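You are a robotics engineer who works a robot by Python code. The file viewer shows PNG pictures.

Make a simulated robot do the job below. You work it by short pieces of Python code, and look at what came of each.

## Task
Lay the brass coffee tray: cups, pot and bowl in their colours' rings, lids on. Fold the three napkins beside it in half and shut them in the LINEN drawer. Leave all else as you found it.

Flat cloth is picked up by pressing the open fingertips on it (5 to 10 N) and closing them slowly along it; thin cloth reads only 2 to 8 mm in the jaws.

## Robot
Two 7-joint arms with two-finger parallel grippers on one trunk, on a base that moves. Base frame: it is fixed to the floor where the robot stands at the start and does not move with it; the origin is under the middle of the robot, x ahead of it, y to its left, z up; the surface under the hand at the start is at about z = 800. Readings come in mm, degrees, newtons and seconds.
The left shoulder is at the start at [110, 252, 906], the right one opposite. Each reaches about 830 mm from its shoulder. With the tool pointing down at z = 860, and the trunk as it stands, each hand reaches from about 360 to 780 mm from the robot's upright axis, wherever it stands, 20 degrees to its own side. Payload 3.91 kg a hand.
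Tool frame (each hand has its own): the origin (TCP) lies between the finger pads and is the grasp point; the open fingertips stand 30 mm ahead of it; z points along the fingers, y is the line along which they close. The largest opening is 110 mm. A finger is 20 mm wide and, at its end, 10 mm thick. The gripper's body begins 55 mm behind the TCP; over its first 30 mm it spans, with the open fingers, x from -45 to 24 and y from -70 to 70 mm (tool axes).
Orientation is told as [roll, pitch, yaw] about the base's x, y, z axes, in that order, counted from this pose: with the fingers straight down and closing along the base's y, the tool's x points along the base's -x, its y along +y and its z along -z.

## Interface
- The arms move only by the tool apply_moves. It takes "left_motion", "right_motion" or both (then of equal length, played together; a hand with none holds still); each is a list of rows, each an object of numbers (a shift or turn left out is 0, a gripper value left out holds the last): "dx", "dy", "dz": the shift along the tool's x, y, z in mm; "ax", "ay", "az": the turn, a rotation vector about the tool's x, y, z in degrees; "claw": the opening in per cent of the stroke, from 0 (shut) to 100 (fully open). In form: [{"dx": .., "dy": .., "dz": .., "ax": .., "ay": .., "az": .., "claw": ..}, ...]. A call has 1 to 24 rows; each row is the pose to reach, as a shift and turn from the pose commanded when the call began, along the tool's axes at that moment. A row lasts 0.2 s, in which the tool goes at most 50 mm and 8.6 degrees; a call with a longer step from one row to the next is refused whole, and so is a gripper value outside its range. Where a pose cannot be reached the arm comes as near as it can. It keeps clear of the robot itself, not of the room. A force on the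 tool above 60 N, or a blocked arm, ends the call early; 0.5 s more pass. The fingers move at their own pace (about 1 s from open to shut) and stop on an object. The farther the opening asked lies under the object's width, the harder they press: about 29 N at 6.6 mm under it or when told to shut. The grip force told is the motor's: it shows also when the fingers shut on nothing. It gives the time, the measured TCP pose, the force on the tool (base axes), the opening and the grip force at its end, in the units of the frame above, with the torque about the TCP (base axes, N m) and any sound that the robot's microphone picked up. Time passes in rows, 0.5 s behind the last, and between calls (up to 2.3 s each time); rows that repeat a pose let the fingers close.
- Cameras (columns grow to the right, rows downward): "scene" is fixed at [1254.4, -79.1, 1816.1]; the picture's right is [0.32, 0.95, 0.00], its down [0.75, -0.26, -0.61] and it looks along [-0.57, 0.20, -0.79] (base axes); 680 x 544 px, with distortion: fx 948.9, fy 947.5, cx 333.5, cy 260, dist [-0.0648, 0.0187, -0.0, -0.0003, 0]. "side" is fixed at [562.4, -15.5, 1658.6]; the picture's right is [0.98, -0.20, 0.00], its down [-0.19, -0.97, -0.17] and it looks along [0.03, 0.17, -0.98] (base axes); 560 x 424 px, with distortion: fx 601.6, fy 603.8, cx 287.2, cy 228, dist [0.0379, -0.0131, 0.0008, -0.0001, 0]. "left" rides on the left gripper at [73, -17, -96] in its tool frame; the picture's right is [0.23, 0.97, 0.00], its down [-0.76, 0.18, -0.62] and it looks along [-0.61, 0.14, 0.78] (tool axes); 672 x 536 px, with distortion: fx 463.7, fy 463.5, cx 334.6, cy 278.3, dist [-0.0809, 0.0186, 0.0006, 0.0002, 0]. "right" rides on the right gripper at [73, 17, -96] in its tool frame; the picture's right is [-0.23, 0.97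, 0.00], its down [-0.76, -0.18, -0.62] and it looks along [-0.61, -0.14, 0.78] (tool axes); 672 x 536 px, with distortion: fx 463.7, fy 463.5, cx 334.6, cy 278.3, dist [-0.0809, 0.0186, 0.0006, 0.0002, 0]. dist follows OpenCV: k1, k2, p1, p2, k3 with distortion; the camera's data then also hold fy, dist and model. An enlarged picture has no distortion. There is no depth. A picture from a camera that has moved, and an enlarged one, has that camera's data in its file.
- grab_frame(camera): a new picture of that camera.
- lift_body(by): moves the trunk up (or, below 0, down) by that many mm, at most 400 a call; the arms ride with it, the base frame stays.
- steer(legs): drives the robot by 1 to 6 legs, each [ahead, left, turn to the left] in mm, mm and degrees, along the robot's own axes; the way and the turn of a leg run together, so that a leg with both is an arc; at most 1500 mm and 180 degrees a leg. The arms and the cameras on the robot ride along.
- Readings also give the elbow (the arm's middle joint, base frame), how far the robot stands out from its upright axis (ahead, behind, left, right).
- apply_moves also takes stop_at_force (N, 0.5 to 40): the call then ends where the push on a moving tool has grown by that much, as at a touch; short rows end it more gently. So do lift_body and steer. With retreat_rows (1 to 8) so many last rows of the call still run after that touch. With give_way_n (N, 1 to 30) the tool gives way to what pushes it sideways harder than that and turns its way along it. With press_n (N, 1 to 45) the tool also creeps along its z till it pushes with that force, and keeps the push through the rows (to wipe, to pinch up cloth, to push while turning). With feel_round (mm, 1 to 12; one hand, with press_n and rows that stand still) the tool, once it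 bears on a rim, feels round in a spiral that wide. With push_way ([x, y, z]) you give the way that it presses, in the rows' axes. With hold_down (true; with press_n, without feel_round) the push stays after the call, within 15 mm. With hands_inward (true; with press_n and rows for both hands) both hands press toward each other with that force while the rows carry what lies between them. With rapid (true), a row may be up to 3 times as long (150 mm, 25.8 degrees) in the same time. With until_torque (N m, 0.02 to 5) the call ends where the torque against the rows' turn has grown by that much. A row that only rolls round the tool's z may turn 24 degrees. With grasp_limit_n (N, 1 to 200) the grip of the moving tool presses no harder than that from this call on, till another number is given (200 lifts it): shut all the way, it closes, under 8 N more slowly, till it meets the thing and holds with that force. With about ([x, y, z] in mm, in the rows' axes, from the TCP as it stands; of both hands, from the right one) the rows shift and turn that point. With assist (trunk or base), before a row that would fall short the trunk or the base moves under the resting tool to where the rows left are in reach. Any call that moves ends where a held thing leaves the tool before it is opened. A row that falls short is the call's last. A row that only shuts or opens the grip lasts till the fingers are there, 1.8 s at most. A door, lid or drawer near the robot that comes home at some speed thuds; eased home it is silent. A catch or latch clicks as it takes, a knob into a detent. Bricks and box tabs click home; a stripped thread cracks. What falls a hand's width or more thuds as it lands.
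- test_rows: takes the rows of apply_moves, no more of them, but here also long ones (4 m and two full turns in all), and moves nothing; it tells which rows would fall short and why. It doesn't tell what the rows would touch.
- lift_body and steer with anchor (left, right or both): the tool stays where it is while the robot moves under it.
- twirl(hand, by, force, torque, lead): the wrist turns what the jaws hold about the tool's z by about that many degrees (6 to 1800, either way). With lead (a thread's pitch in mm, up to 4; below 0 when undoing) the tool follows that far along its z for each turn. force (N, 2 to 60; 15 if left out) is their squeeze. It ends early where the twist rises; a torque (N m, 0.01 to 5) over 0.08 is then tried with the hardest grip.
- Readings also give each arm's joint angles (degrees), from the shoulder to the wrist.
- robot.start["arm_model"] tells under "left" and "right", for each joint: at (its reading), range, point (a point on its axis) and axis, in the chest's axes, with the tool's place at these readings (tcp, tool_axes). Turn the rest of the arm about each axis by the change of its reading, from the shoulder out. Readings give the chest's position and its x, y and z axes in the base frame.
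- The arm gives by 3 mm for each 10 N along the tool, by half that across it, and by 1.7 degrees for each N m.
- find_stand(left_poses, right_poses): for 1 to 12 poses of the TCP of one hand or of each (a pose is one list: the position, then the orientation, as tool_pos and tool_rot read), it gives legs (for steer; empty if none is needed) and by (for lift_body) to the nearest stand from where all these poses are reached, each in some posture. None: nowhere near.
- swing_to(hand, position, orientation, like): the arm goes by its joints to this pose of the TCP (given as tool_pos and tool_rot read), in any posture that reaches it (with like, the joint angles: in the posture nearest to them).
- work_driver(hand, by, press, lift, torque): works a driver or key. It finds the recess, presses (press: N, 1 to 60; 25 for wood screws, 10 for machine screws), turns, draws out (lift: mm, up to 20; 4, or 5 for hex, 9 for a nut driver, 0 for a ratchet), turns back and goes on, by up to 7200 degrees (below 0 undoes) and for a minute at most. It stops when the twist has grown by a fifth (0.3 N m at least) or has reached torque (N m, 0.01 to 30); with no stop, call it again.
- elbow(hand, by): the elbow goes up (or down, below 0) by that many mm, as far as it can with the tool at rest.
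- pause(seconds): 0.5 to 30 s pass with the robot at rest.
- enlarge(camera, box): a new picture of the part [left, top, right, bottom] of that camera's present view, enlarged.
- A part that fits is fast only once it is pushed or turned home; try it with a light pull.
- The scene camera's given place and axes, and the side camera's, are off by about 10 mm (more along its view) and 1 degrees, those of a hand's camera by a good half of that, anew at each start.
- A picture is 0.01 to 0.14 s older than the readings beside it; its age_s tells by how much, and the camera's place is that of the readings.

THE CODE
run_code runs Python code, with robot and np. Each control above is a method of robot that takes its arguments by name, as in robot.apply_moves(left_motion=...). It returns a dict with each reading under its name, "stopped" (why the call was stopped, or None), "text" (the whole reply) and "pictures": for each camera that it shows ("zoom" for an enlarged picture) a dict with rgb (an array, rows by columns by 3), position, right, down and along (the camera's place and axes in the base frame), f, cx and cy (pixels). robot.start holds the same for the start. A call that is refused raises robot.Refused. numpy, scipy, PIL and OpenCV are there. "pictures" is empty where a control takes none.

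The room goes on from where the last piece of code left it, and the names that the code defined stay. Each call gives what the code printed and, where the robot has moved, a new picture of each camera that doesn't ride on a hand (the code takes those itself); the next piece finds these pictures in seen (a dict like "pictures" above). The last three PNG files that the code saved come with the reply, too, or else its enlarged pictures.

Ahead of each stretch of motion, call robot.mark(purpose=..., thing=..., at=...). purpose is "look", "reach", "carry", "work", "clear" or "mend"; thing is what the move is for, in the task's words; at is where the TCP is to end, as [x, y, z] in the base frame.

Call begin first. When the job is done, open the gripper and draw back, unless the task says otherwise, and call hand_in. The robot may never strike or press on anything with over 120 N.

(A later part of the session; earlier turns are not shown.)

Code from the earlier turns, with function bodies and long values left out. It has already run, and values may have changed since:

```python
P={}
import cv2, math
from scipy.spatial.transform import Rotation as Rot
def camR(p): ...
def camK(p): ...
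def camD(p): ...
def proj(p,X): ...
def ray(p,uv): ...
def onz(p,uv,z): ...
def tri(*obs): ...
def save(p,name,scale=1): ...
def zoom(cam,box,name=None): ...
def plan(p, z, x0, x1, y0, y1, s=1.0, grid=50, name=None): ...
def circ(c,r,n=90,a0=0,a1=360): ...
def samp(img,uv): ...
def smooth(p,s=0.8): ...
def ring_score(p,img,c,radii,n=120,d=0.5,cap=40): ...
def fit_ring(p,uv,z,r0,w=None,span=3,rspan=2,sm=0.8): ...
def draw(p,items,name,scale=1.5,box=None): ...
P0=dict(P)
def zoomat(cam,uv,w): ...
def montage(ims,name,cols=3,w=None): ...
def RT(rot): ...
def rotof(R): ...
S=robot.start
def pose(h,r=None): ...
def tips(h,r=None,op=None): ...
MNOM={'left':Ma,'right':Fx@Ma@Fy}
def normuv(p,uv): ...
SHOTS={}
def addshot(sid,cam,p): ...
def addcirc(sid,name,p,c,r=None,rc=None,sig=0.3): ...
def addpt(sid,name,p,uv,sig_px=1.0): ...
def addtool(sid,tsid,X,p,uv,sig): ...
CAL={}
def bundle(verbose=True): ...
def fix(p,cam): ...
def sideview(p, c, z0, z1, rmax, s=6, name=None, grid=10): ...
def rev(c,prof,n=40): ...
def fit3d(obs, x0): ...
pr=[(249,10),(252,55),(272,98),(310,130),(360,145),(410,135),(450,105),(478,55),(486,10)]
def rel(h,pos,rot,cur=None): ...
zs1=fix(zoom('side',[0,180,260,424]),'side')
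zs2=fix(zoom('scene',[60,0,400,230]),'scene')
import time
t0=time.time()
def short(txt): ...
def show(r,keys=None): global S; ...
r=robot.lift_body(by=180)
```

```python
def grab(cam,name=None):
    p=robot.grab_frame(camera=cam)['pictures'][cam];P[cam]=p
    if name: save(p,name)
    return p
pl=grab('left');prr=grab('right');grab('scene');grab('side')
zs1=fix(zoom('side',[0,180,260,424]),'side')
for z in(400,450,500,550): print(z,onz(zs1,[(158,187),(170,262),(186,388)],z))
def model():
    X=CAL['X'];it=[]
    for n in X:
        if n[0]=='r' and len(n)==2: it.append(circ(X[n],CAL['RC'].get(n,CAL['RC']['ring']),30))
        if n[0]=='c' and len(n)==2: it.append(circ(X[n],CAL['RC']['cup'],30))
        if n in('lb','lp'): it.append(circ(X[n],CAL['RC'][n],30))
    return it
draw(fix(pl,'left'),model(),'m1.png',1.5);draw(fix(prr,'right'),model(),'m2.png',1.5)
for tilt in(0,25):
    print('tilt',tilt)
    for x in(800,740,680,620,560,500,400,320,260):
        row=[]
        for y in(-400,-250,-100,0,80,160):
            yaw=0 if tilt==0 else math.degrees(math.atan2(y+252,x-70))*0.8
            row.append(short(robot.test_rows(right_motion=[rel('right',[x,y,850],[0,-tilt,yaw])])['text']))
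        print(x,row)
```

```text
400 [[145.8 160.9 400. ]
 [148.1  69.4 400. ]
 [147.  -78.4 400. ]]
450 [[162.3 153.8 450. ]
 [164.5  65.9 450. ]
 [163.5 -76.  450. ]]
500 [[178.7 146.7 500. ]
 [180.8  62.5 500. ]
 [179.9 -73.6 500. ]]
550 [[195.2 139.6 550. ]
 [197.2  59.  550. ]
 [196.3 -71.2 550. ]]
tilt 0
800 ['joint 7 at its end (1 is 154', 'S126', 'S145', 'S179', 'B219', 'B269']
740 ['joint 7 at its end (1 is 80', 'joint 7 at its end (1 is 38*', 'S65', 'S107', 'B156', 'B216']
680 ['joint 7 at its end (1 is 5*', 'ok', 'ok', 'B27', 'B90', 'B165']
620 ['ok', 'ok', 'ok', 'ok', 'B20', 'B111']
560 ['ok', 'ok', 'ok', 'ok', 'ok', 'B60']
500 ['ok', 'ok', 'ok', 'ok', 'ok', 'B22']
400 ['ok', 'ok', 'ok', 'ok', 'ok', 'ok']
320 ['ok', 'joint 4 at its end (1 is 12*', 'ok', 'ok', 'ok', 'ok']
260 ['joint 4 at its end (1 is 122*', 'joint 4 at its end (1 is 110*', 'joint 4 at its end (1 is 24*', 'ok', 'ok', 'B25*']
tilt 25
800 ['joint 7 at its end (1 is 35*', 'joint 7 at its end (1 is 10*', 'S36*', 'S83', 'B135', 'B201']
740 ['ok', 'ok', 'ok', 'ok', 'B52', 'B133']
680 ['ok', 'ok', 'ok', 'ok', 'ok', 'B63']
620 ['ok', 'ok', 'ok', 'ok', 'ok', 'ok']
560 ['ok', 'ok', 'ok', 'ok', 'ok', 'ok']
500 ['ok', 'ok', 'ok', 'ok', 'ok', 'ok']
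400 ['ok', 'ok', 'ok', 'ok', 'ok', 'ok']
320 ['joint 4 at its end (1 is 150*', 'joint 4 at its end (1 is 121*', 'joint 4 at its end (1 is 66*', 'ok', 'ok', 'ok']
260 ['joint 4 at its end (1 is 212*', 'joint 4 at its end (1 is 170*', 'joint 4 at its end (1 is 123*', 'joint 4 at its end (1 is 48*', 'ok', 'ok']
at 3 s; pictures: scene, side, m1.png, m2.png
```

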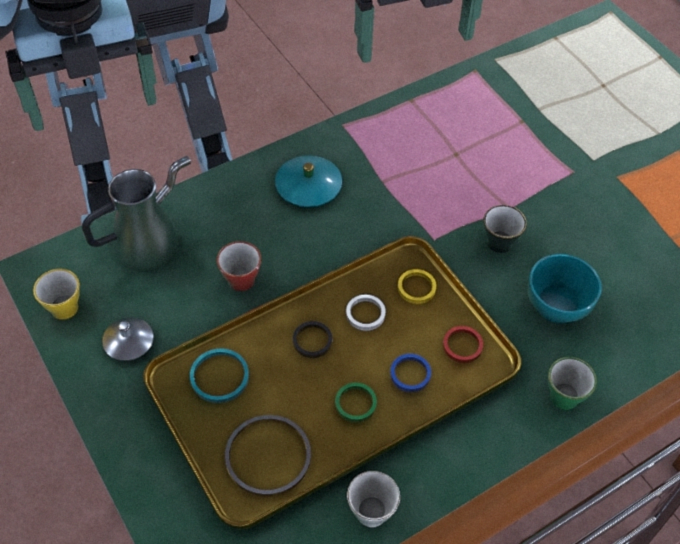

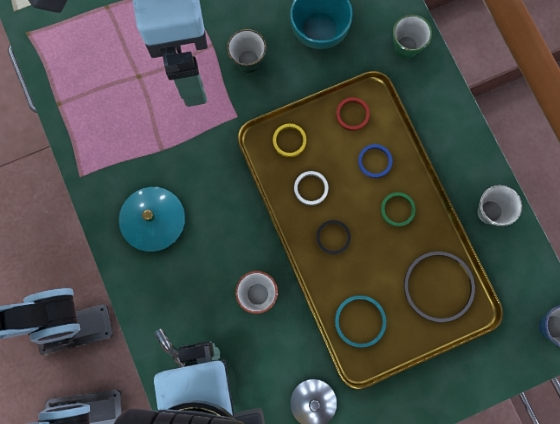

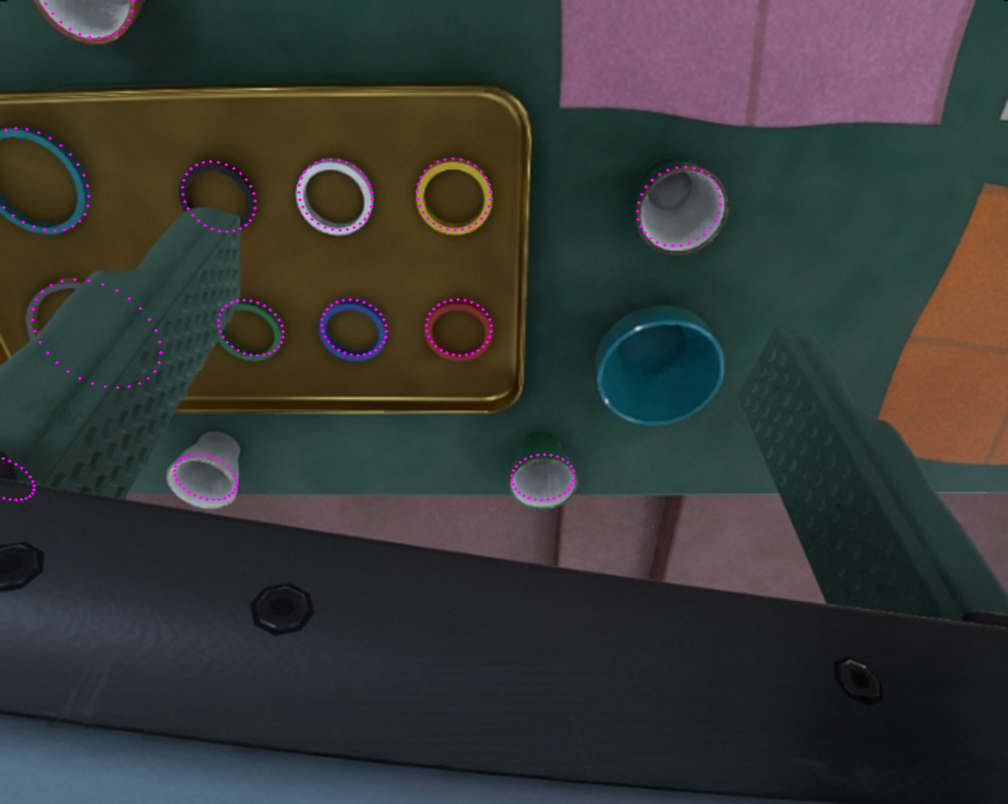

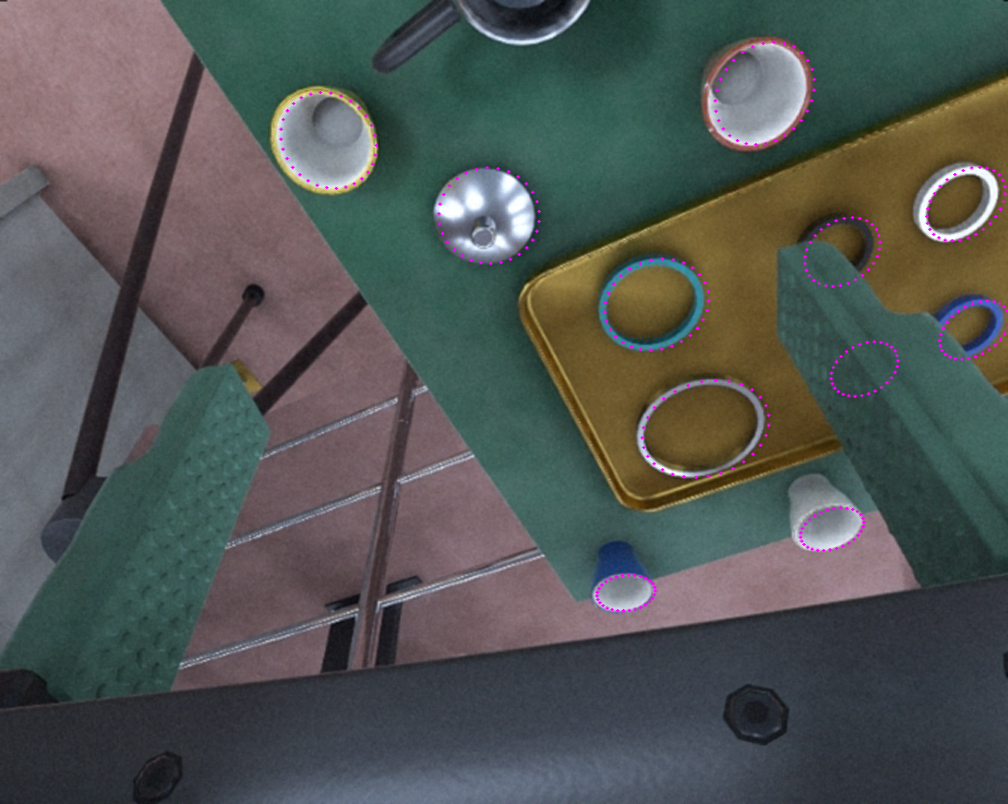

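```python
def radius_of(n):
    RC=CAL['RC']
    return RC.get(n,RC['ring'] if n[0]=='r' else RC['cup'])
def fitfeat(q,c0,r0,w=None,span=4,rspan=0.6,sm=0.7):
    from scipy.optimize import minimize
    img=smooth(q,sm);z=c0[2]
    def f(x): return -ring_score(q,img,[x[0],x[1],z],[x[2]] if w is None else [x[2],x[2]-w],n=90)
    cand=[(f([c0[0]+dx,c0[1]+dy,r0]),[c0[0]+dx,c0[1]+dy,r0]) for dx in np.arange(-span,span+.1,0.8) for dy in np.arange(-span,span+.1,0.8)]
    cand.sort(key=lambda t:t[0]);x0=np.array(cand[0][1])
    res=minimize(lambda x:f(x)+0.3*max(0,abs(x[2]-r0)-rspan)**2*10,x0,method='Nelder-Mead',options=dict(xatol=0.02,fatol=1e-4,initial_simplex=np.vstack([x0,x0+np.eye(3)*0.4])))
    return np.array([res.x[0],res.x[1],z]),res.x[2]
def rawobs(sid,n,q,c,r,rc,sig,cam):
    # q is the corrected picture: camera-frame coordinates are the same as the raw one's
    addcirc(sid,n,q,c,r,rc,sig)
def observe(sid,cam,p,names,name=None,span=4,add=True,shift=(0,0,0)):
    q=fix(p,cam);it=[];out={}
    if add and sid not in SHOTS: addshot(sid,cam,p)
    for n in names:
        c0=CAL['X'][n]+np.array(shift);r0=radius_of(n)
        c,r=fitfeat(q,c0,r0,4 if n[0]=='r' else None,span)
        out[n]=c;print(n,np.round(c[:2]-CAL['X'][n][:2],1),round(r-r0,2),end=' | ')
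        if add: addcirc(sid,n,q,c,r,n if n in CAL['RC'] else('ring' if n[0]=='r' else 'cup'),0.3)
        it.append(circ(c,r,30))
    print()
    if name: draw(q,it,name,1.5)
    return out
observe('left1','left',pl,['ry','rw','rr','rb','rg','ck','cg'],'m1.png',span=5)
observe('right1','right',prr,['cy','cr','lp','rt','rs','rw','cb'],'m2.png',span=5)
bundle()
zp=fix(zoomat('scene',(135,215),150),'scene');zs=fix(zoomat('side',(190,365),120),'side');zr=fix(zoomat('right',(320,60),200),'right')
montage([zp,zs,zr],'m3.png',3)
```

```text
ry [2.8 0.6] 0.33 | rw [ 2.9 -0.8] 0.34 | rr [4.6 0.6] 0.31 | rb [ 4.5 -0.8] 0.33 | rg [ 4.8 -1.9] 0.07 | ck [2.3 3.3] 0.52 | cg [7. 2.] 0.7 | 
cy [ 0.2 -3.1] -0.07 | cr [-0.3 -3.9] -0.05 | lp [-0.6 -2.9] -0.2 | rt [-0.8 -3.6] -0.17 | rs [-1.8 -3.7] -0.35 | rw [-1.1 -4.9] -0.16 | cb [-1.7 -3.3] 0.56 | 
scene [-5.12, -5.77, -5.87, 0.99, -0.53, 0.43]
side [1.84, 2.63, -8.45, -0.13, 0.03, 0.22]
left [-3.48, -1.48, 1.16, -0.21, -0.07, -0.2]
right [2.32, -0.39, 7.55, 0.19, -0.37, -0.15]
left0 [1.23, -1.51, -3.58, -0.06, 0.07, 0.1]
right0 [-1.06, 1.26, 4.39, 0.1, -0.08, 0.04]
left1 [0.47, -0.7, -4.99, -0.01, 0.08, 0.09]
right1 [-0.36, 1.57, 2.74, 0.13, -0.02, -0.02]
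{'bowl': [700.8, 425.7, 850.8], 'cb': [929.3, -77.5, 847.5], 'cg': [826.3, 371.8, 847.4], 'ck': [584.4, 396.6, 847.4], 'cr': [533.6, 45.3, 847.5], 'cw': [887.7, 98.0, 847.5], 'cy': [504.6, -184.4, 847.5], 'lb': [402.9, 180.9, 809.8], 'lp': [581.6, -115.1, 809.5], 'rb': [738.5, 203.6, 812.8], 'rg': [755.5, 126.3, 812.8], 'rk': [655.1, 104.4, 812.8], 'rr': [721.6, 280.9, 812.8], 'rs': [787.8, 6.9, 812.8], 'rt': [667.9, -19.5, 812.8], 'rw': [638.0, 181.7, 812.8], 'ry': [621.0, 259.0, 812.8]}
{'cup': 25.77, 'lb': 47.58, 'lp': 31.6, 'ring': 24.4, 'rs': 49.13, 'rt': 35.26} [812.8 847.5] cost 38.47003376364597
[(('right1', 'cb', 'r'), 2.8)]
at 3 s; pictures: m1.png, m2.png
```

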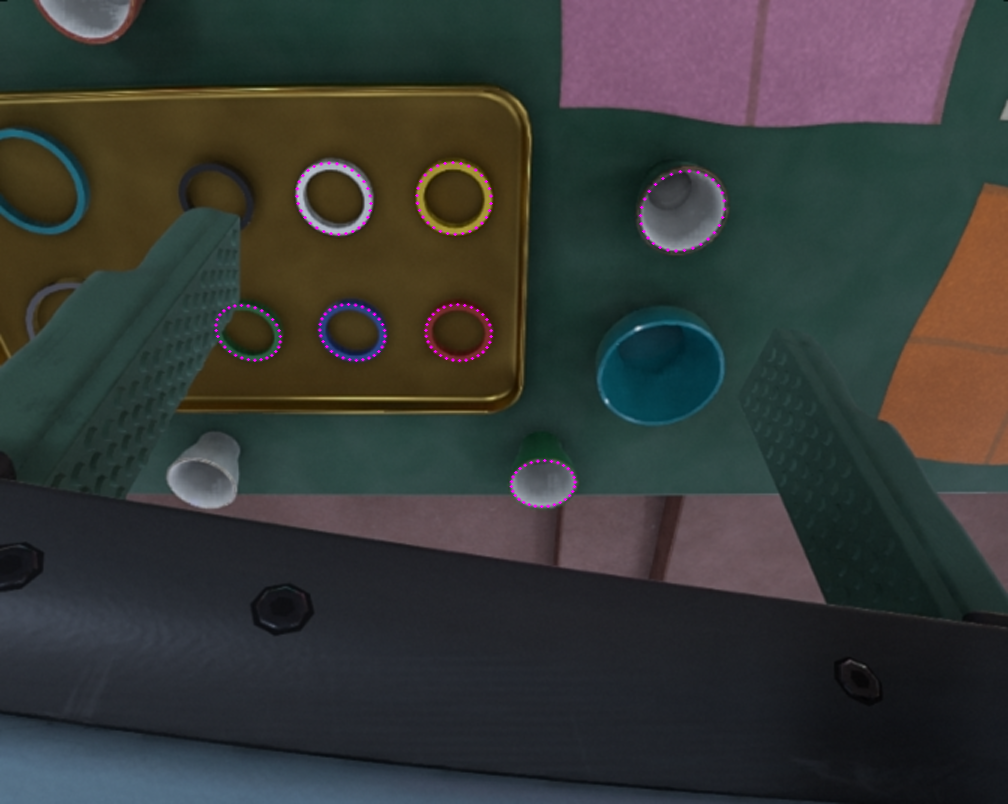

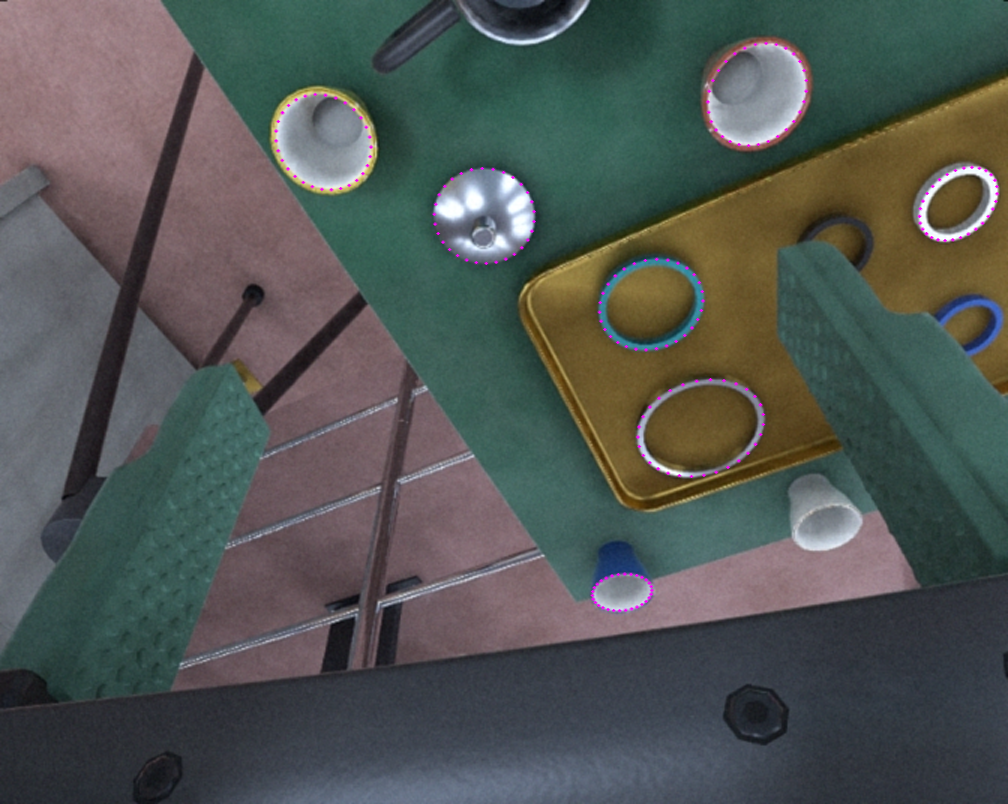

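```python
for h,p in(('left',pl),('right',prr)):
    t,R=pose(h);print(h,np.round(R.T@(p['position']-t),2).tolist(),np.round(np.degrees(Rot.from_matrix(camR(p)@R@MNOM[h].T).as_rotvec()),2).tolist())
montage([zp,zs],'m4.png',2);save(zr,'m5.png')
```

```text
left [72.08, -17.08, -96.15] [-0.01, 0.01, -0.11]
right [71.49, 17.24, -94.22] [0.02, 0.05, -0.07]
at 3 s; pictures: m4.png, m5.png
```

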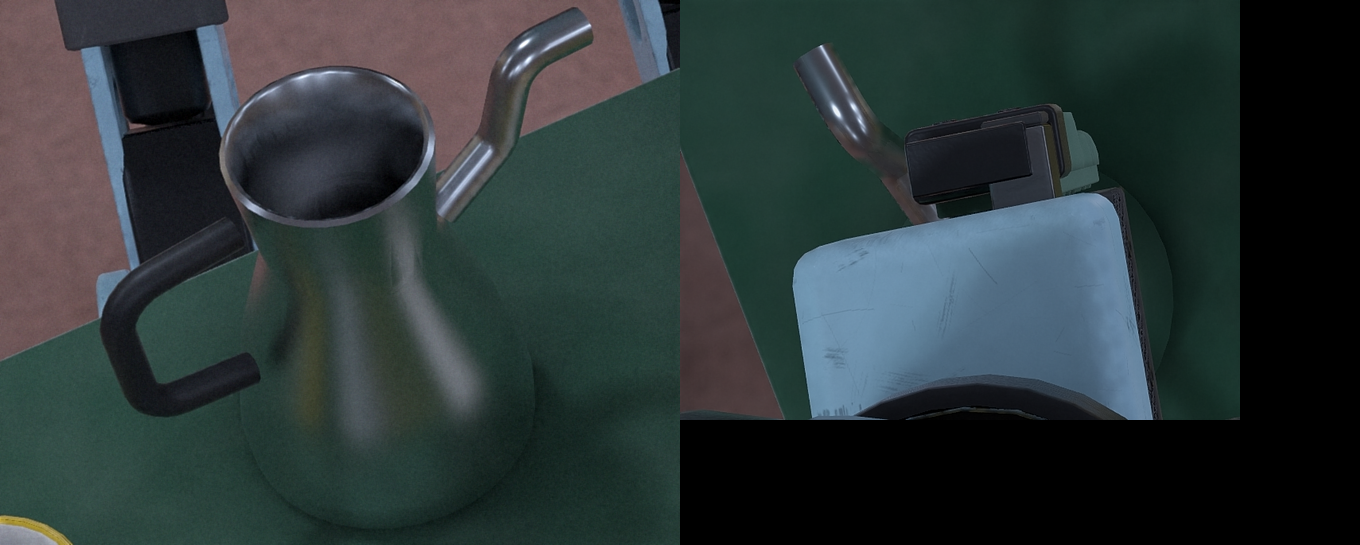

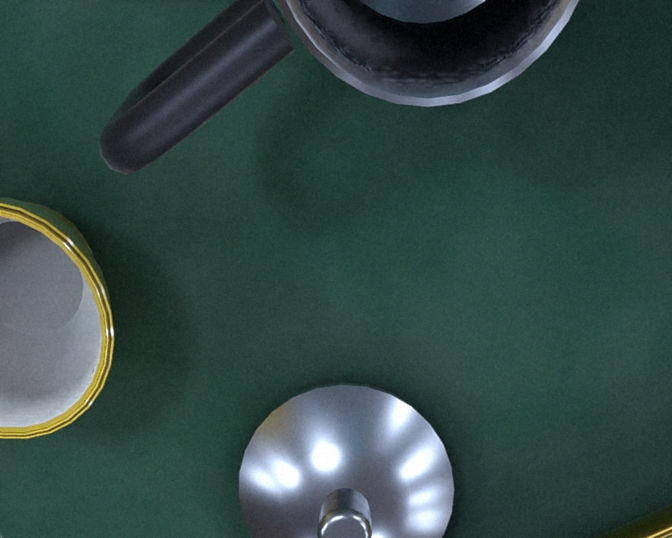

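```python
TNOM={'left':np.array([72.1,-16.9,-96.1]),'right':np.array([71.55,17.27,-94.2])}
bundle()
print(robot.grab_frame(camera='right').keys())
zp=fix(zoomat('scene',(135,215),150),'scene');zs=fix(zoomat('side',(190,365),120),'side')
def fixT(p,cam,sid):
    q=fix(p,cam);q['position']=q['position']+CAL['T'][sid][:3];return q
zr=fixT(zoomat('right',(320,60),200),'right','right1')
c,r_=fitfeat(zp,np.array([439,-62,922.]),29.8,3,span=3,rspan=1.5,sm=1.2);print(c,r_)
pot,e=fit3d([(fixT(P0['right'],'right','right0'),pr),(zp,proj(zp,circ(c,r_,12))),(zr,[(290,12),(330,68),(380,97),(430,106),(490,94),(545,55),(575,5)])],[430,-60,930,30]);print(pot,e)
sp=tri((zp,(587,26)),(zs,(135,55)));print('spout',sp)
print('handle bend',tri((zp,(118,300)),(zr,(122,152))))
ax=sp[0][:2]-pot[:2];ax/=np.linalg.norm(ax);print('axis',ax,math.degrees(math.atan2(ax[1],ax[0])))
def onplane(p,uv,o,n):
    d=ray(p,uv);t=((np.array(o)-p['position'])@n)/(d@n);return p['position']+d*t[:,None]
q=onplane(zp,[(240,232),(118,305),(150,398),(255,368),(445,205),(497,140),(515,55),(587,26)],pot[:3],np.array([ax[1],-ax[0],0]))
print(np.c_[(q[:,:2]-pot[:2])@ax,q[:,2]])
draw(zp,rev(pot,[(pot[3],pot[2]),(42.5,802),(44,830),(26,895)],60),'m1.png',1.5)
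```

```text
scene [-5.74, -6.88, -6.16, 0.98, -0.53, 0.41]
side [0.88, 2.73, -9.53, -0.12, 0.04, 0.2]
left [-2.56, -1.53, 1.24, -0.21, -0.06, -0.2]
right [3.72, -0.6, 5.77, 0.18, -0.35, -0.15]
left0 [1.05, -1.56, -2.65, -0.06, 0.06, 0.09]
right0 [-0.82, 1.3, 3.54, 0.11, -0.09, 0.04]
left1 [0.3, -0.73, -4.05, -0.01, 0.08, 0.08]
right1 [-0.11, 1.64, 1.97, 0.13, -0.02, -0.02]
{'bowl': [699.8, 425.5, 851.6], 'cb': [928.2, -77.9, 848.4], 'cg': [825.3, 371.5, 848.2], 'ck': [583.4, 396.4, 848.3], 'cr': [532.4, 45.1, 848.3], 'cw': [886.6, 97.7, 848.4], 'cy': [503.4, -184.6, 848.3], 'lb': [401.8, 180.7, 810.7], 'lp': [580.4, -115.3, 810.4], 'rb': [737.5, 203.3, 813.6], 'rg': [754.4, 126.1, 813.6], 'rk': [654.0, 104.1, 813.7], 'rr': [720.6, 280.6, 813.7], 'rs': [786.7, 6.6, 813.6], 'rt': [666.8, -19.7, 813.6], 'rw': [636.9, 181.5, 813.7], 'ry': [620.0, 258.7, 813.7]}
{'cup': 25.78, 'lb': 47.59, 'lp': 31.6, 'ring': 24.4, 'rs': 49.13, 'rt': 35.27} [813.6 848.3] cost 35.63272202509682
[(('right1', 'cb', 'r'), 2.8)]
dict_keys(['stopped', 'text', 'taken', 'pictures'])
[435.1 -61.8 922. ] 30.11056798625139
[438.  -62.1 925.2  29.9] 0.8621598888386117
spout (array([409. ,  17.1, 916.2]), [1.0, 1.0])
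handle bend (array([ 463.9, -127.9,  912.6]), [0.8, 0.8])
axis [-0.3  0.9] 110.14073034487441
[[-30.6 910.2]
 [-69.7 908.2]
 [-69.1 865.7]
 [-37.1 853.9]
 [ 31.  876.3]
 [ 51.1 890.6]
 [ 61.5 919.9]
 [ 85.5 915.7]]
at 3 s; pictures: m1.png
```

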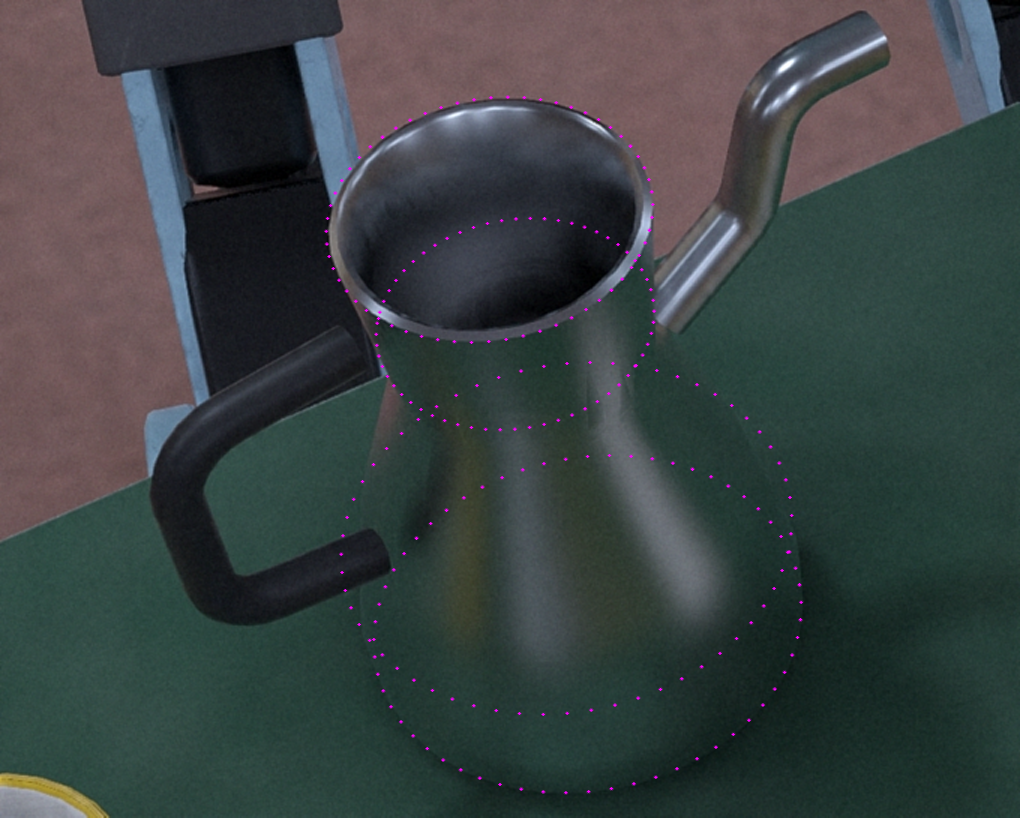

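```python
from scipy.spatial.transform import Slerp
OFF={'left':np.array([0.7,-1.1,-3.3]),'right':np.array([-0.5,1.5,2.8])}
TH=12.8;A_=np.array([math.cos(math.radians(TH)),math.sin(math.radians(TH)),0]);B_=np.array([-A_[1],A_[0],0]);UP=np.array([0,0,1.])
def W(a,b,z): return a*A_+b*B_+z*UP
def AB(p): p=np.asarray(p,float);return np.stack([p@A_,p@B_,p[...,2]],-1)
def ori(yaw,tilt=0,roll=0): return Rot.from_euler('xyz',[roll,-tilt,yaw],degrees=True).as_matrix()@np.diag([-1.,1,-1])
def wpose(h): t,R=pose(h);return t+OFF[h],R
def dense(h,wps,blend=40,start=None,claw0=None):
    t,R=start or wpose(h)
    pts=[t]+[np.array(w[0],float) for w in wps];Rs=[R];cl=[claw0 if claw0 is not None else None]
    for w in wps:
        Rs.append(w[1] if len(w)>1 and w[1] is not None else Rs[-1]);cl.append(w[2] if len(w)>2 else None)
    n=len(pts);L=[np.linalg.norm(pts[i+1]-pts[i]) for i in range(n-1)]
    u=np.linspace(0,n-1,200*(n-1)+1)
    Pp=np.stack([np.interp(u,range(n),[p[k] for p in pts]) for k in range(3)],1)
    ur=u.copy()
    for i in range(1,n-1):
        if L[i-1]<1e-6 or L[i]<1e-6: continue
        b=blend if np.isscalar(blend) else blend[i-1]
        if b<=0: continue
        f0=min(b/L[i-1],0.5);f1=min(b/L[i],0.5)
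        p0=pts[i]+(pts[i-1]-pts[i])*f0;p1=pts[i]+(pts[i+1]-pts[i])*f1
        m=(u>=i-f0)&(u<=i+f1);s=np.where(u[m]<i,0.5*(u[m]-(i-f0))/f0,0.5+0.5*(u[m]-i)/f1)[:,None]
        Pp[m]=(1-s)**2*p0+2*s*(1-s)*pts[i]+s*s*p1
    RR=Slerp(range(n),Rot.from_matrix(np.array(Rs)))(ur)
    return u,Pp,RR,cl
def timing(D,v,w,n=None,ramp=1.5):
    u,Pp,RR,cl=D
    ds=np.maximum(np.linalg.norm(np.diff(Pp,axis=0),axis=1)/v,np.degrees((RR[:-1].inv()*RR[1:]).magnitude())/w)+1e-9
    s=np.r_[0,np.cumsum(ds)];T=s[-1]
    need=max(1,int(math.ceil(T+min(ramp,T)-1e-6)))
    if n is None: return need
    tt=np.linspace(0,n,n*20+1);rp=min(ramp,n/2);vel=np.minimum(1,np.minimum(tt,n-tt)/rp)+1e-6
    q=np.r_[0,np.cumsum((vel[1:]+vel[:-1])/2)];q=q/q[-1]*T
    ui=np.interp(q[20::20],s,u)
    return ui
def sample(h,D,ui):
    u,Pp,RR,cl=D
    ps=np.stack([np.interp(ui,u,Pp[:,k]) for k in range(3)],1);Rs=Slerp(u,RR)(np.clip(ui,0,u[-1])).as_matrix()
    ks=[i for i,c in enumerate(cl) if c is not None];cs=[None]*len(ui)
    if ks:
        c0=S[h+'_opening'];vals=[c0]
        for c in cl[1:]: vals.append(vals[-1] if c is None else c)
        first=min(ks)-1
        cs=[float(np.interp(x,range(len(vals)),vals)) if x>first+1e-6 else None for x in ui]
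    return [(p,R,c) for p,R,c in zip(ps,Rs,cs)]
def torows(h,seq,cur=None):
    cur=cur or wpose(h);rows=[]
    for p,R,c in seq:
        d=rel(h,p,R,cur)
        if c is not None: d['claw']=float(np.clip(c/1.1,0,100))
        rows.append(d)
    return rows
def mkpath(left=None,right=None,v=44,w=8.0,blend=40,ramp=1.5):
    D={h:dense(h,x,blend) for h,x in(('left',left),('right',right)) if x}
    n=max(timing(d,v,w,None,ramp) for d in D.values())
    return {h:sample(h,d,timing(d,v,w,n,ramp)) for h,d in D.items()}
# clearance model
BOX=lambda o:[((-11,11),(o/2,o/2+10),(5,30),'tip+'),((-11,11),(-o/2-10,-o/2),(5,30),'tip-'),((-12,12),(o/2,o/2+16),(-55,5),'fin+'),((-12,12),(-o/2-16,-o/2),(-55,5),'fin-'),((-45,24),(-72,72),(-85,-55),'body'),((-45,45),(-66,66),(-240,-85),'wrist')]
def gdist(h,t,R,o,pts):
    q=(pts-t)@R;best=(1e9,'')
    for bx,by,bz,nm in BOX(o)+[((60,112),(-42,8) if h=='left' else(-8,42),(-140,-84),'cam')]:
        lo=np.array([bx[0],by[0],bz[0]]);hi=np.array([bx[1],by[1],bz[1]])
        d=np.linalg.norm(np.maximum(np.maximum(lo-q,q-hi),0),axis=1).min()
        if d<best[0]: best=(d,nm)
    return best
def revpts(c,prof,n=36):
    pr=np.array(prof,float);s=np.r_[0,np.cumsum(np.linalg.norm(np.diff(pr,axis=0),axis=1))];ss=np.linspace(0,s[-1],int(s[-1]/4)+2)
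    return np.vstack([circ([c[0],c[1],c[2]+z],r,n) for r,z in zip(np.interp(ss,s,pr[:,0]),np.interp(ss,s,pr[:,1]))])
CUP=[(18,0),(19,12),(25,26),(28.5,46)];BOWL=[(29,0),(31,10),(45,25),(47,35),(45,49)]
def potpts(c,ang):
    p=revpts(c,[(42.5,0),(44,28),(26,92),(30,123)],48);ax=np.array([math.cos(math.radians(ang)),math.sin(math.radians(ang)),0]);out=[p]
    for line in([(-30,108),(-70,108),(-70,63),(-37,51)],[(31,74),(51,88),(61,118),(86,114)]):
        for (r0,z0),(r1,z1) in zip(line[:-1],line[1:]):
            for s in np.linspace(0,1,8):
                m=np.array(c)+ax*(r0+(r1-r0)*s)+UP*(z0+(z1-z0)*s);out.append(m+6*np.vstack([np.eye(3),-np.eye(3)]))
    return np.vstack(out)
ZT0=802.5
X=CAL['X'];OB={n:revpts([X[n][0],X[n][1],ZT0],CUP) for n in('cy','cr','ck','cg','cw','cb')}
OB['bowl']=revpts([X['bowl'][0],X['bowl'][1],ZT0],BOWL);OB['pot']=potpts([438,-62.1,ZT0],110)
OB['lp']=revpts([*X['lp'][:2],ZT0],[(31.6,8),(7,24),(7,40)]);OB['lb']=revpts([*X['lb'][:2],ZT0],[(47.6,8),(7,20),(7,38)])
def clear(h,seq,o=None,skip=(),held=None):
    out={};oo=o if o is not None else S[h+'_opening']
    for i,(p,R,c) in enumerate(seq):
        if c is not None and o is None: oo=c
        for n,pts in OB.items():
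            if n in skip or np.linalg.norm(pts[0]-p)>400: continue
            d,nm=gdist(h,p,R,oo,pts)
            if held is not None:
                from scipy.spatial import cKDTree
                d2=cKDTree(pts).query(held@R.T+p)[0].min()
                if d2<d: d,nm=d2,'held'
            if d<out.get(n,(40,))[0]: out[n]=(round(float(d)),nm,i)
    return out
def emu(h,poses,stand):
    x0,y0,th=stand;Rz=Rot.from_euler('z',-th,degrees=True).as_matrix()
    rx,ry,rh=S['robot x, y, heading'];Rb=Rot.from_euler('z',rh,degrees=True).as_matrix()
    rows=[rel(h,Rb@Rz@(np.array(p,float)-[x0,y0,0])+[rx,ry,0],Rb@Rz@R,wpose(h)) for p,R in poses]
    return robot.test_rows(**{h+'_motion':rows})['text']
def at(n,z): return np.array([CAL['X'][n][0],CAL['X'][n][1],z])
def cupg(c,R,depth=5): return np.array(c)-R[:,2]*depth
S1=(*W(140,50,0)[:2],TH);print(S1)
for yaw in(-40,-25,-10,0,15):
    R=ori(yaw,0);print(yaw,clear('right',[(cupg(at('cy',847),R),R,76)],skip=['cy']),short(emu('right',[(at('cy',930),R),(at('cy',850),R)],(0,0,0))))
for yaw in(-60,-45,-30,-15):
    R=ori(yaw,0);print('red',yaw,clear('left',[(cupg(at('cr',847),R),R,76)],skip=['cr']),short(emu('left',[(at('cr',930),R),(at('cr',850),R)],(0,0,0))))
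def two(n,R,z=855): return [(at(n,z+70),R),(at(n,z),R)]
for h,n,yaws,tilt in[('right','ry',(0,13,30,45),0),('right','rw',(13,30),25),('right','rb',(13,30),25),('right','cb',(-10,0,13,30),25),('right','cw',(0,13,30),25),('left','rr',(-15,0,13),0),('left','cr',(-45,-30),0),('left','rk',(-30,-15,0),0),('left','rk',(-30,-15,0),15),('left','cg',(-15,0,13),25),('left','rg',(-25,-15,0),25)]:
    print(h,n,tilt,[(y,short(emu(h,two(n,ori(y,tilt)),S1))) for y in yaws])
```

```text
(np.float64(125.44348472180549), np.float64(79.77425738200358), 12.8)
-40 {'pot': (10, 'cam', 0), 'lp': (26, 'tip+', 0)} ok
-25 {'pot': (16, 'cam', 0), 'lp': (27, 'tip+', 0)} ok
-10 {'pot': (21, 'body', 0), 'lp': (33, 'tip+', 0)} ok
0 {'pot': (11, 'body', 0), 'lp': (39, 'tip+', 0)} ok
15 {'pot': (0, 'body', 0)} ok
red -60 {'pot': (33, 'body', 0)} ok
red -45 {} ok
red -30 {'pot': (38, 'body', 0)} ok
red -15 {'pot': (21, 'cam', 0)} ok
right ry 0 [(0, 'ok'), (13, 'ok'), (30, 'ok'), (45, 'ok')]
right rw 25 [(13, 'ok'), (30, 'ok')]
right rb 25 [(13, 'ok'), (30, 'ok')]
right cb 25 [(-10, 'ok'), (0, 'ok'), (13, 'ok'), (30, 'joint 7 at its end (1 is 37*')]
right cw 25 [(0, 'ok'), (13, 'ok'), (30, 'ok')]
left rr 0 [(-15, 'ok'), (0, 'ok'), (13, 'ok')]
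left cr 0 [(-45, 'ok'), (-30, 'ok')]
left rk 0 [(-30, 'the arm would meet the ot137*'), (-15, 'the arm would meet the ot137*'), (0, 'the arm would meet the ot137*')]
left rk 15 [(-30, 'the arm would meet the ot122*'), (-15, 'the arm would meet the ot130*'), (0, 'the arm would meet the ot137*')]
left cg 25 [(-15, 'ok'), (0, 'ok'), (13, 'ok')]
left rg 25 [(-25, 'ok'), (-15, 'the arm would meet the ot19*'), (0, 'the arm would meet the ot96*')]
at 3 s; pictures: scene, side
```

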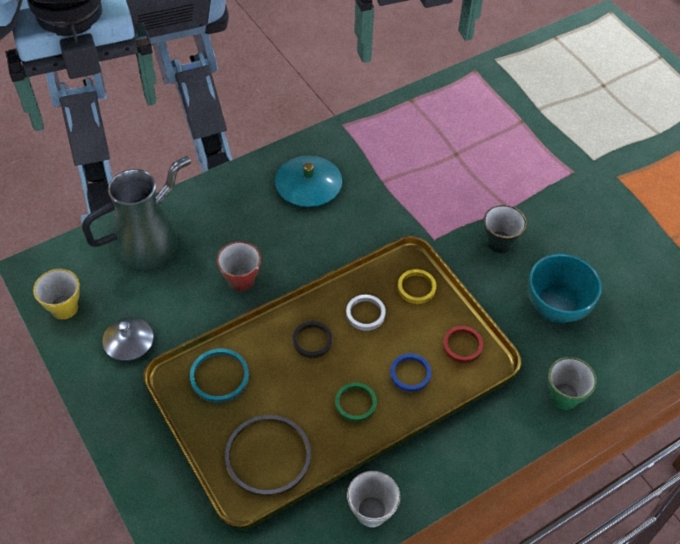

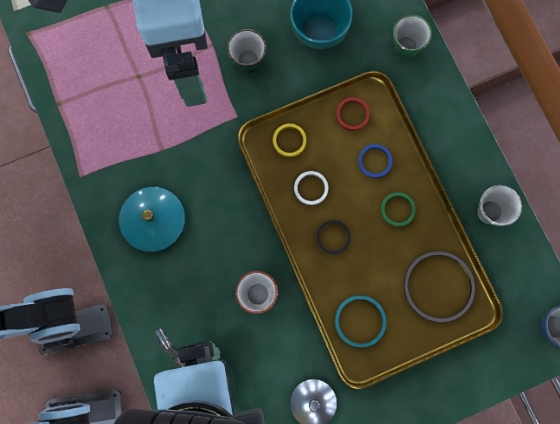

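```python
def brief(r):
    s=f"t={r['time']} stop={r['stopped']}"
    for h in('left','right'):
        s+=f"\n {h}: w={np.round(np.array(r[h+'_tool_pos'])+OFF[h],1).tolist()} rot={r[h+'_tool_rot']} F={r[h+'_force']} T={r[h+'_ft_torque']} op={r[h+'_opening']} gf={r[h+'_finger_force']} q={[round(x) for x in r[h+'_joint angles']]}"
    known=('stopped','text','pictures','time','chest','trunk','robot x','stands out')
    for k,v in r.items():
        if not k.startswith(known) and not k.endswith(('_tool_pos','_tool_rot','_force','_ft_torque','_opening','_joint angles','_elbow')): s+=f"\n {k}: {v}"
    print(s)
def rowsof(seqs): return {h+'_motion':torows(h,s) for h,s in seqs.items()}
def test(seqs):
    kw=rowsof(seqs);kw={k:v[:24] for k,v in kw.items()}
    return robot.test_rows(**kw)['text']
def run(seqs,quiet=False,check=True,**kw):
    global S
    n=len(next(iter(seqs.values())))
    assert n<=24,n
    if check:
        t=test(seqs)
        if 'every row is in reach' not in t: raise RuntimeError(t)
    r=robot.apply_moves(**rowsof(seqs),**kw);S=r
    if not quiet: brief(r)
    return r
G={'right':(at('cy',847),ori(-13,0)),'left':(at('ck',847),ori(8,15))}
seqs=mkpath(right=[(G['right'][0]+[0,0,130],G['right'][1],80),(G['right'][0]+[0,0,70],G['right'][1],80)],left=[(G['left'][0]-G['left'][1][:,2]*75,G['left'][1],80)])
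print({h:(len(s),clear(h,s)) for h,s in seqs.items()})
robot.mark(purpose='reach',thing='yellow cup and black cup',at=at('cy',852).tolist())
r=run(seqs)
pl=grab('left');prr=grab('right')
observe('left2','left',pl,['ck','ry','rr'],'m1.png',add=False);observe('right2','right',prr,['cy','lp'],'m2.png',add=False)
```

```text
{'left': (8, {}), 'right': (8, {'pot': (35, 'fin+', 7)})}
t=4.8 stop=None
 left: w=[564.3, 394.0, 920.8] rot=[0.0, -14.8, 7.8] F=[0.4, 0.0, -0.2] T=[0.02, 0.04, 0.01] op=81.1 gf=0.0 q=[131, 64, -99, 99, 84, -78, 43]
 right: w=[503.6, -184.3, 917.3] rot=[-0.2, 0.2, -13.0] F=[-0.1, -0.3, -0.1] T=[0.03, -0.01, 0.0] op=79.6 gf=0.0 q=[128, 41, -96, 105, -85, 87, -103]
 left joints allow a turn about the tool's z of: [210.0, -130.0]
 right joints allow a turn about the tool's z of: [290.0, -70.0]
ck [3.7 2.6] 0.22 | ry [3.9 0.5] 0.42 | rr [5.6 0.3] 0.14 | 
cy [-4.2 -1.3] -0.38 | lp [-4.9 -3.5] -0.7 |
at 5 s; pictures: scene, side, m1.png, m2.png
```

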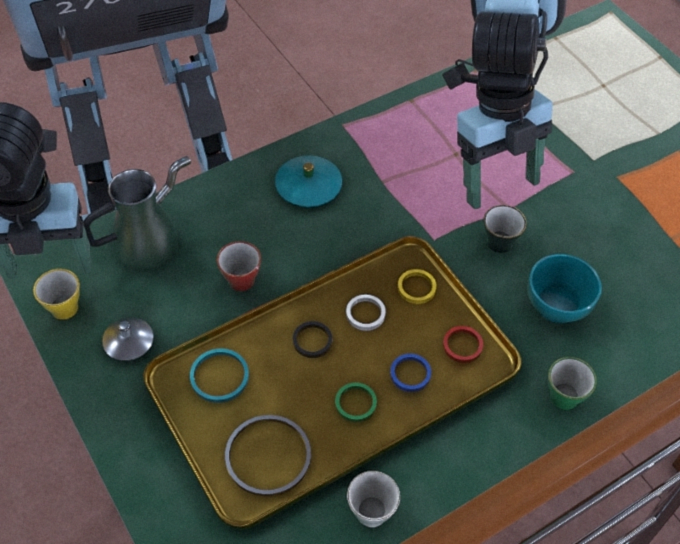

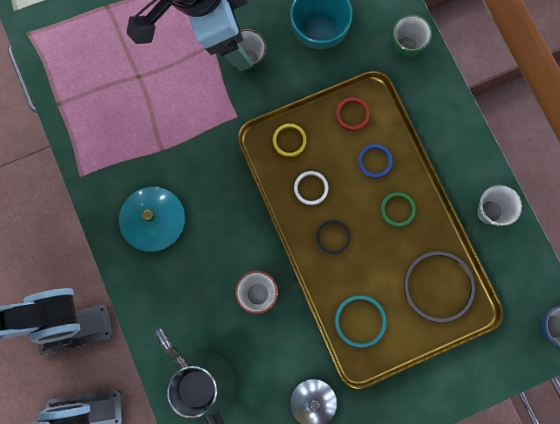

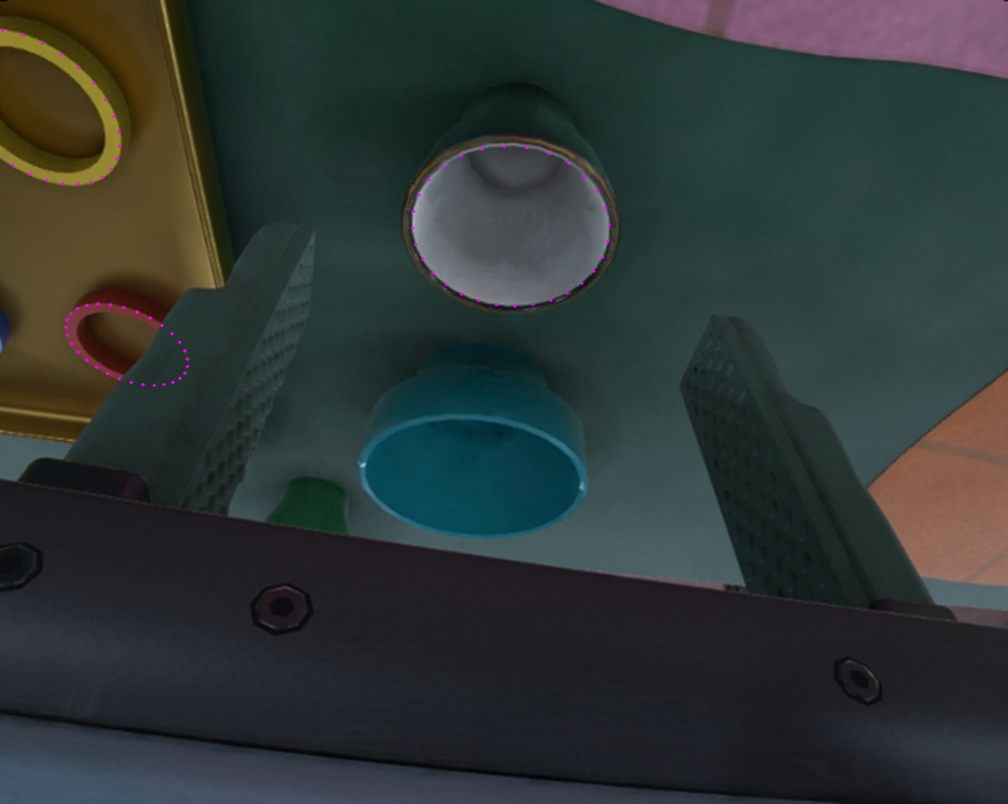

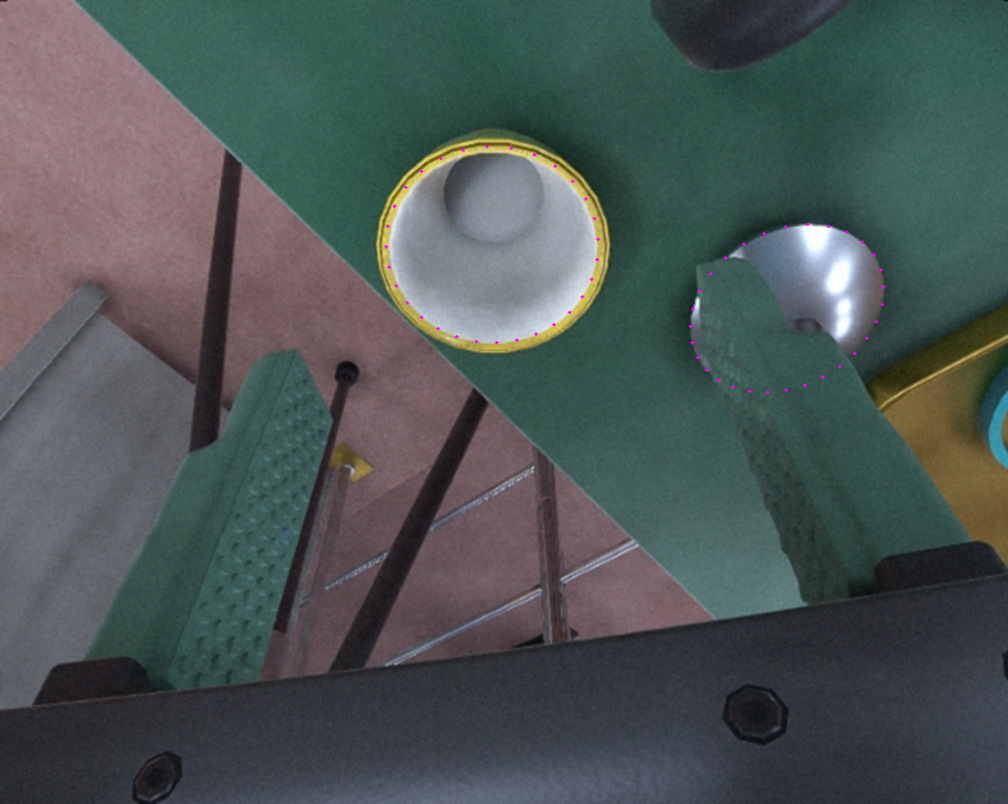

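```python
def fixw(p,cam):
    q=fix(p,cam)
    if cam in OFF: q['position']=q['position']+OFF[cam]
    return q
def edgepts(q,pts,nrm,half=6,sm=0.8,mode='grad',img=None):
    # strongest colour step along the picture normal of each model point
    img=smooth(q,sm) if img is None else img
    uv=proj(q,pts);d=proj(q,pts+nrm*0.5)-uv;d/=np.linalg.norm(d,axis=1,keepdims=True)
    s=np.arange(-half,half+.01,0.25);U=uv[:,None,:]+s[None,:,None]*d[:,None,:]
    I=samp(img,U);g=np.linalg.norm(I[:,4:]-I[:,:-4],axis=2);sm_=s[2:-2]
    k=g.argmax(1);H,Wd=img.shape[:2]
    ok=(uv[:,0]>half)&(uv[:,0]<Wd-half)&(uv[:,1]>half)&(uv[:,1]<H-half)&(k>0)&(k<len(sm_)-1)
    return uv+sm_[k][:,None]*d,g.max(1),ok
def polar(q,c,r0,r1,name=None,s=12):
    rs=np.arange(r0,r1,1/s);a=np.radians(np.arange(0,360,0.4))
    Rr,Aa=np.meshgrid(rs,a,indexing='ij');pts=np.c_[c[0]+(Rr*np.cos(Aa)).ravel(),c[1]+(Rr*np.sin(Aa)).ravel(),np.full(Rr.size,c[2])]
    uv=proj(q,pts).astype(np.float32).reshape(Rr.shape+(2,));im=cv2.remap(q['rgb'],uv[...,0],uv[...,1],cv2.INTER_CUBIC)
    for r in range(int(r0)+1,int(r1)+1):
        y=int((r-r0)*s);cv2.line(im,(0,y),(14,y),(255,255,0),1);cv2.line(im,(440,y),(450,y),(255,255,0),1)
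        if r%2==0: cv2.putText(im,str(r),(16,y+4),0,0.35,(255,255,0),1)
    return im
ims=[]
for h,n in(('left','ck'),('right','cy')):
    q=fixw(P[h],h);uv=proj(q,CAL['X'][n])[0];q=fixw(zoomat(h,uv,220),h)
    c,r_=fitfeat(q,CAL['X'][n],28.4,None,span=2.5,rspan=0.5,sm=1.5);print(h,n,c-CAL['X'][n],r_)
    ims.append(polar(q,c,21,33))
montage(ims,'m1.png',1)
```

```text
left ck [2.3 1.  0. ] 28.18144134805632
right cy [-2.5 -0.6  0. ] 28.527497805427757
at 5 s; pictures: m1.png
```

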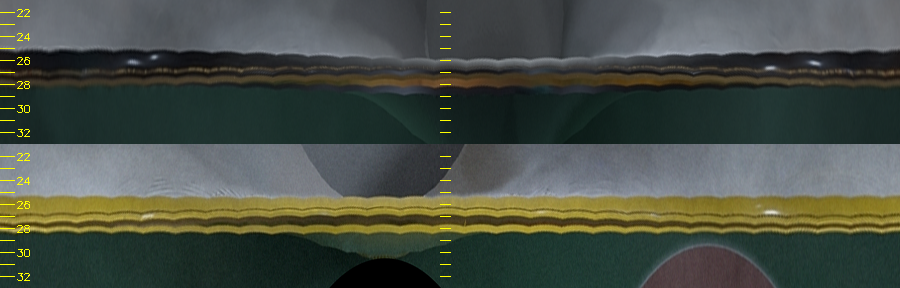

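```python
cK=at('ck',847)+[2.0,1.0,0];cY=at('cy',847)+[-2.5,-0.6,0]
Rl,Rr=G['left'][1],G['right'][1]
seqs=mkpath(left=[(cupg(cK,Rl),Rl)],right=[(cupg(cY,Rr),Rr)],v=32)
for h in seqs: seqs[h].append((seqs[h][-1][0],seqs[h][-1][1],0))
print({h:(len(s),clear(h,s,o=80,skip=['cy','ck'])) for h,s in seqs.items()})
r=run(seqs,grasp_limit_n=20)
pl=grab('left','m1.png');prr=grab('right','m2.png')
```

```text
{'left': (5, {}), 'right': (5, {'pot': (21, 'body', 3), 'lp': (33, 'tip+', 4)})}
t=7.1 stop=None
 left: w=[584.4, 397.1, 852.3] rot=[0.2, -15.5, 8.0] F=[0.5, -0.1, -0.2] T=[0.05, 0.02, 0.01] op=56.9 gf=20.1 q=[125, 61, -103, 94, 80, -69, 43]
 right: w=[501.5, -185.1, 852.6] rot=[0.3, -0.4, -13.0] F=[-0.1, -0.3, 0.2] T=[0.02, -0.01, 0.0] op=56.7 gf=19.4 q=[122, 41, -99, 106, -92, 81, -102]
 left joints allow a turn about the tool's z of: [210.0, -130.0]
 right joints allow a turn about the tool's z of: [270.0, -70.0]
at 7 s; pictures: scene, side, m1.png, m2.png
```

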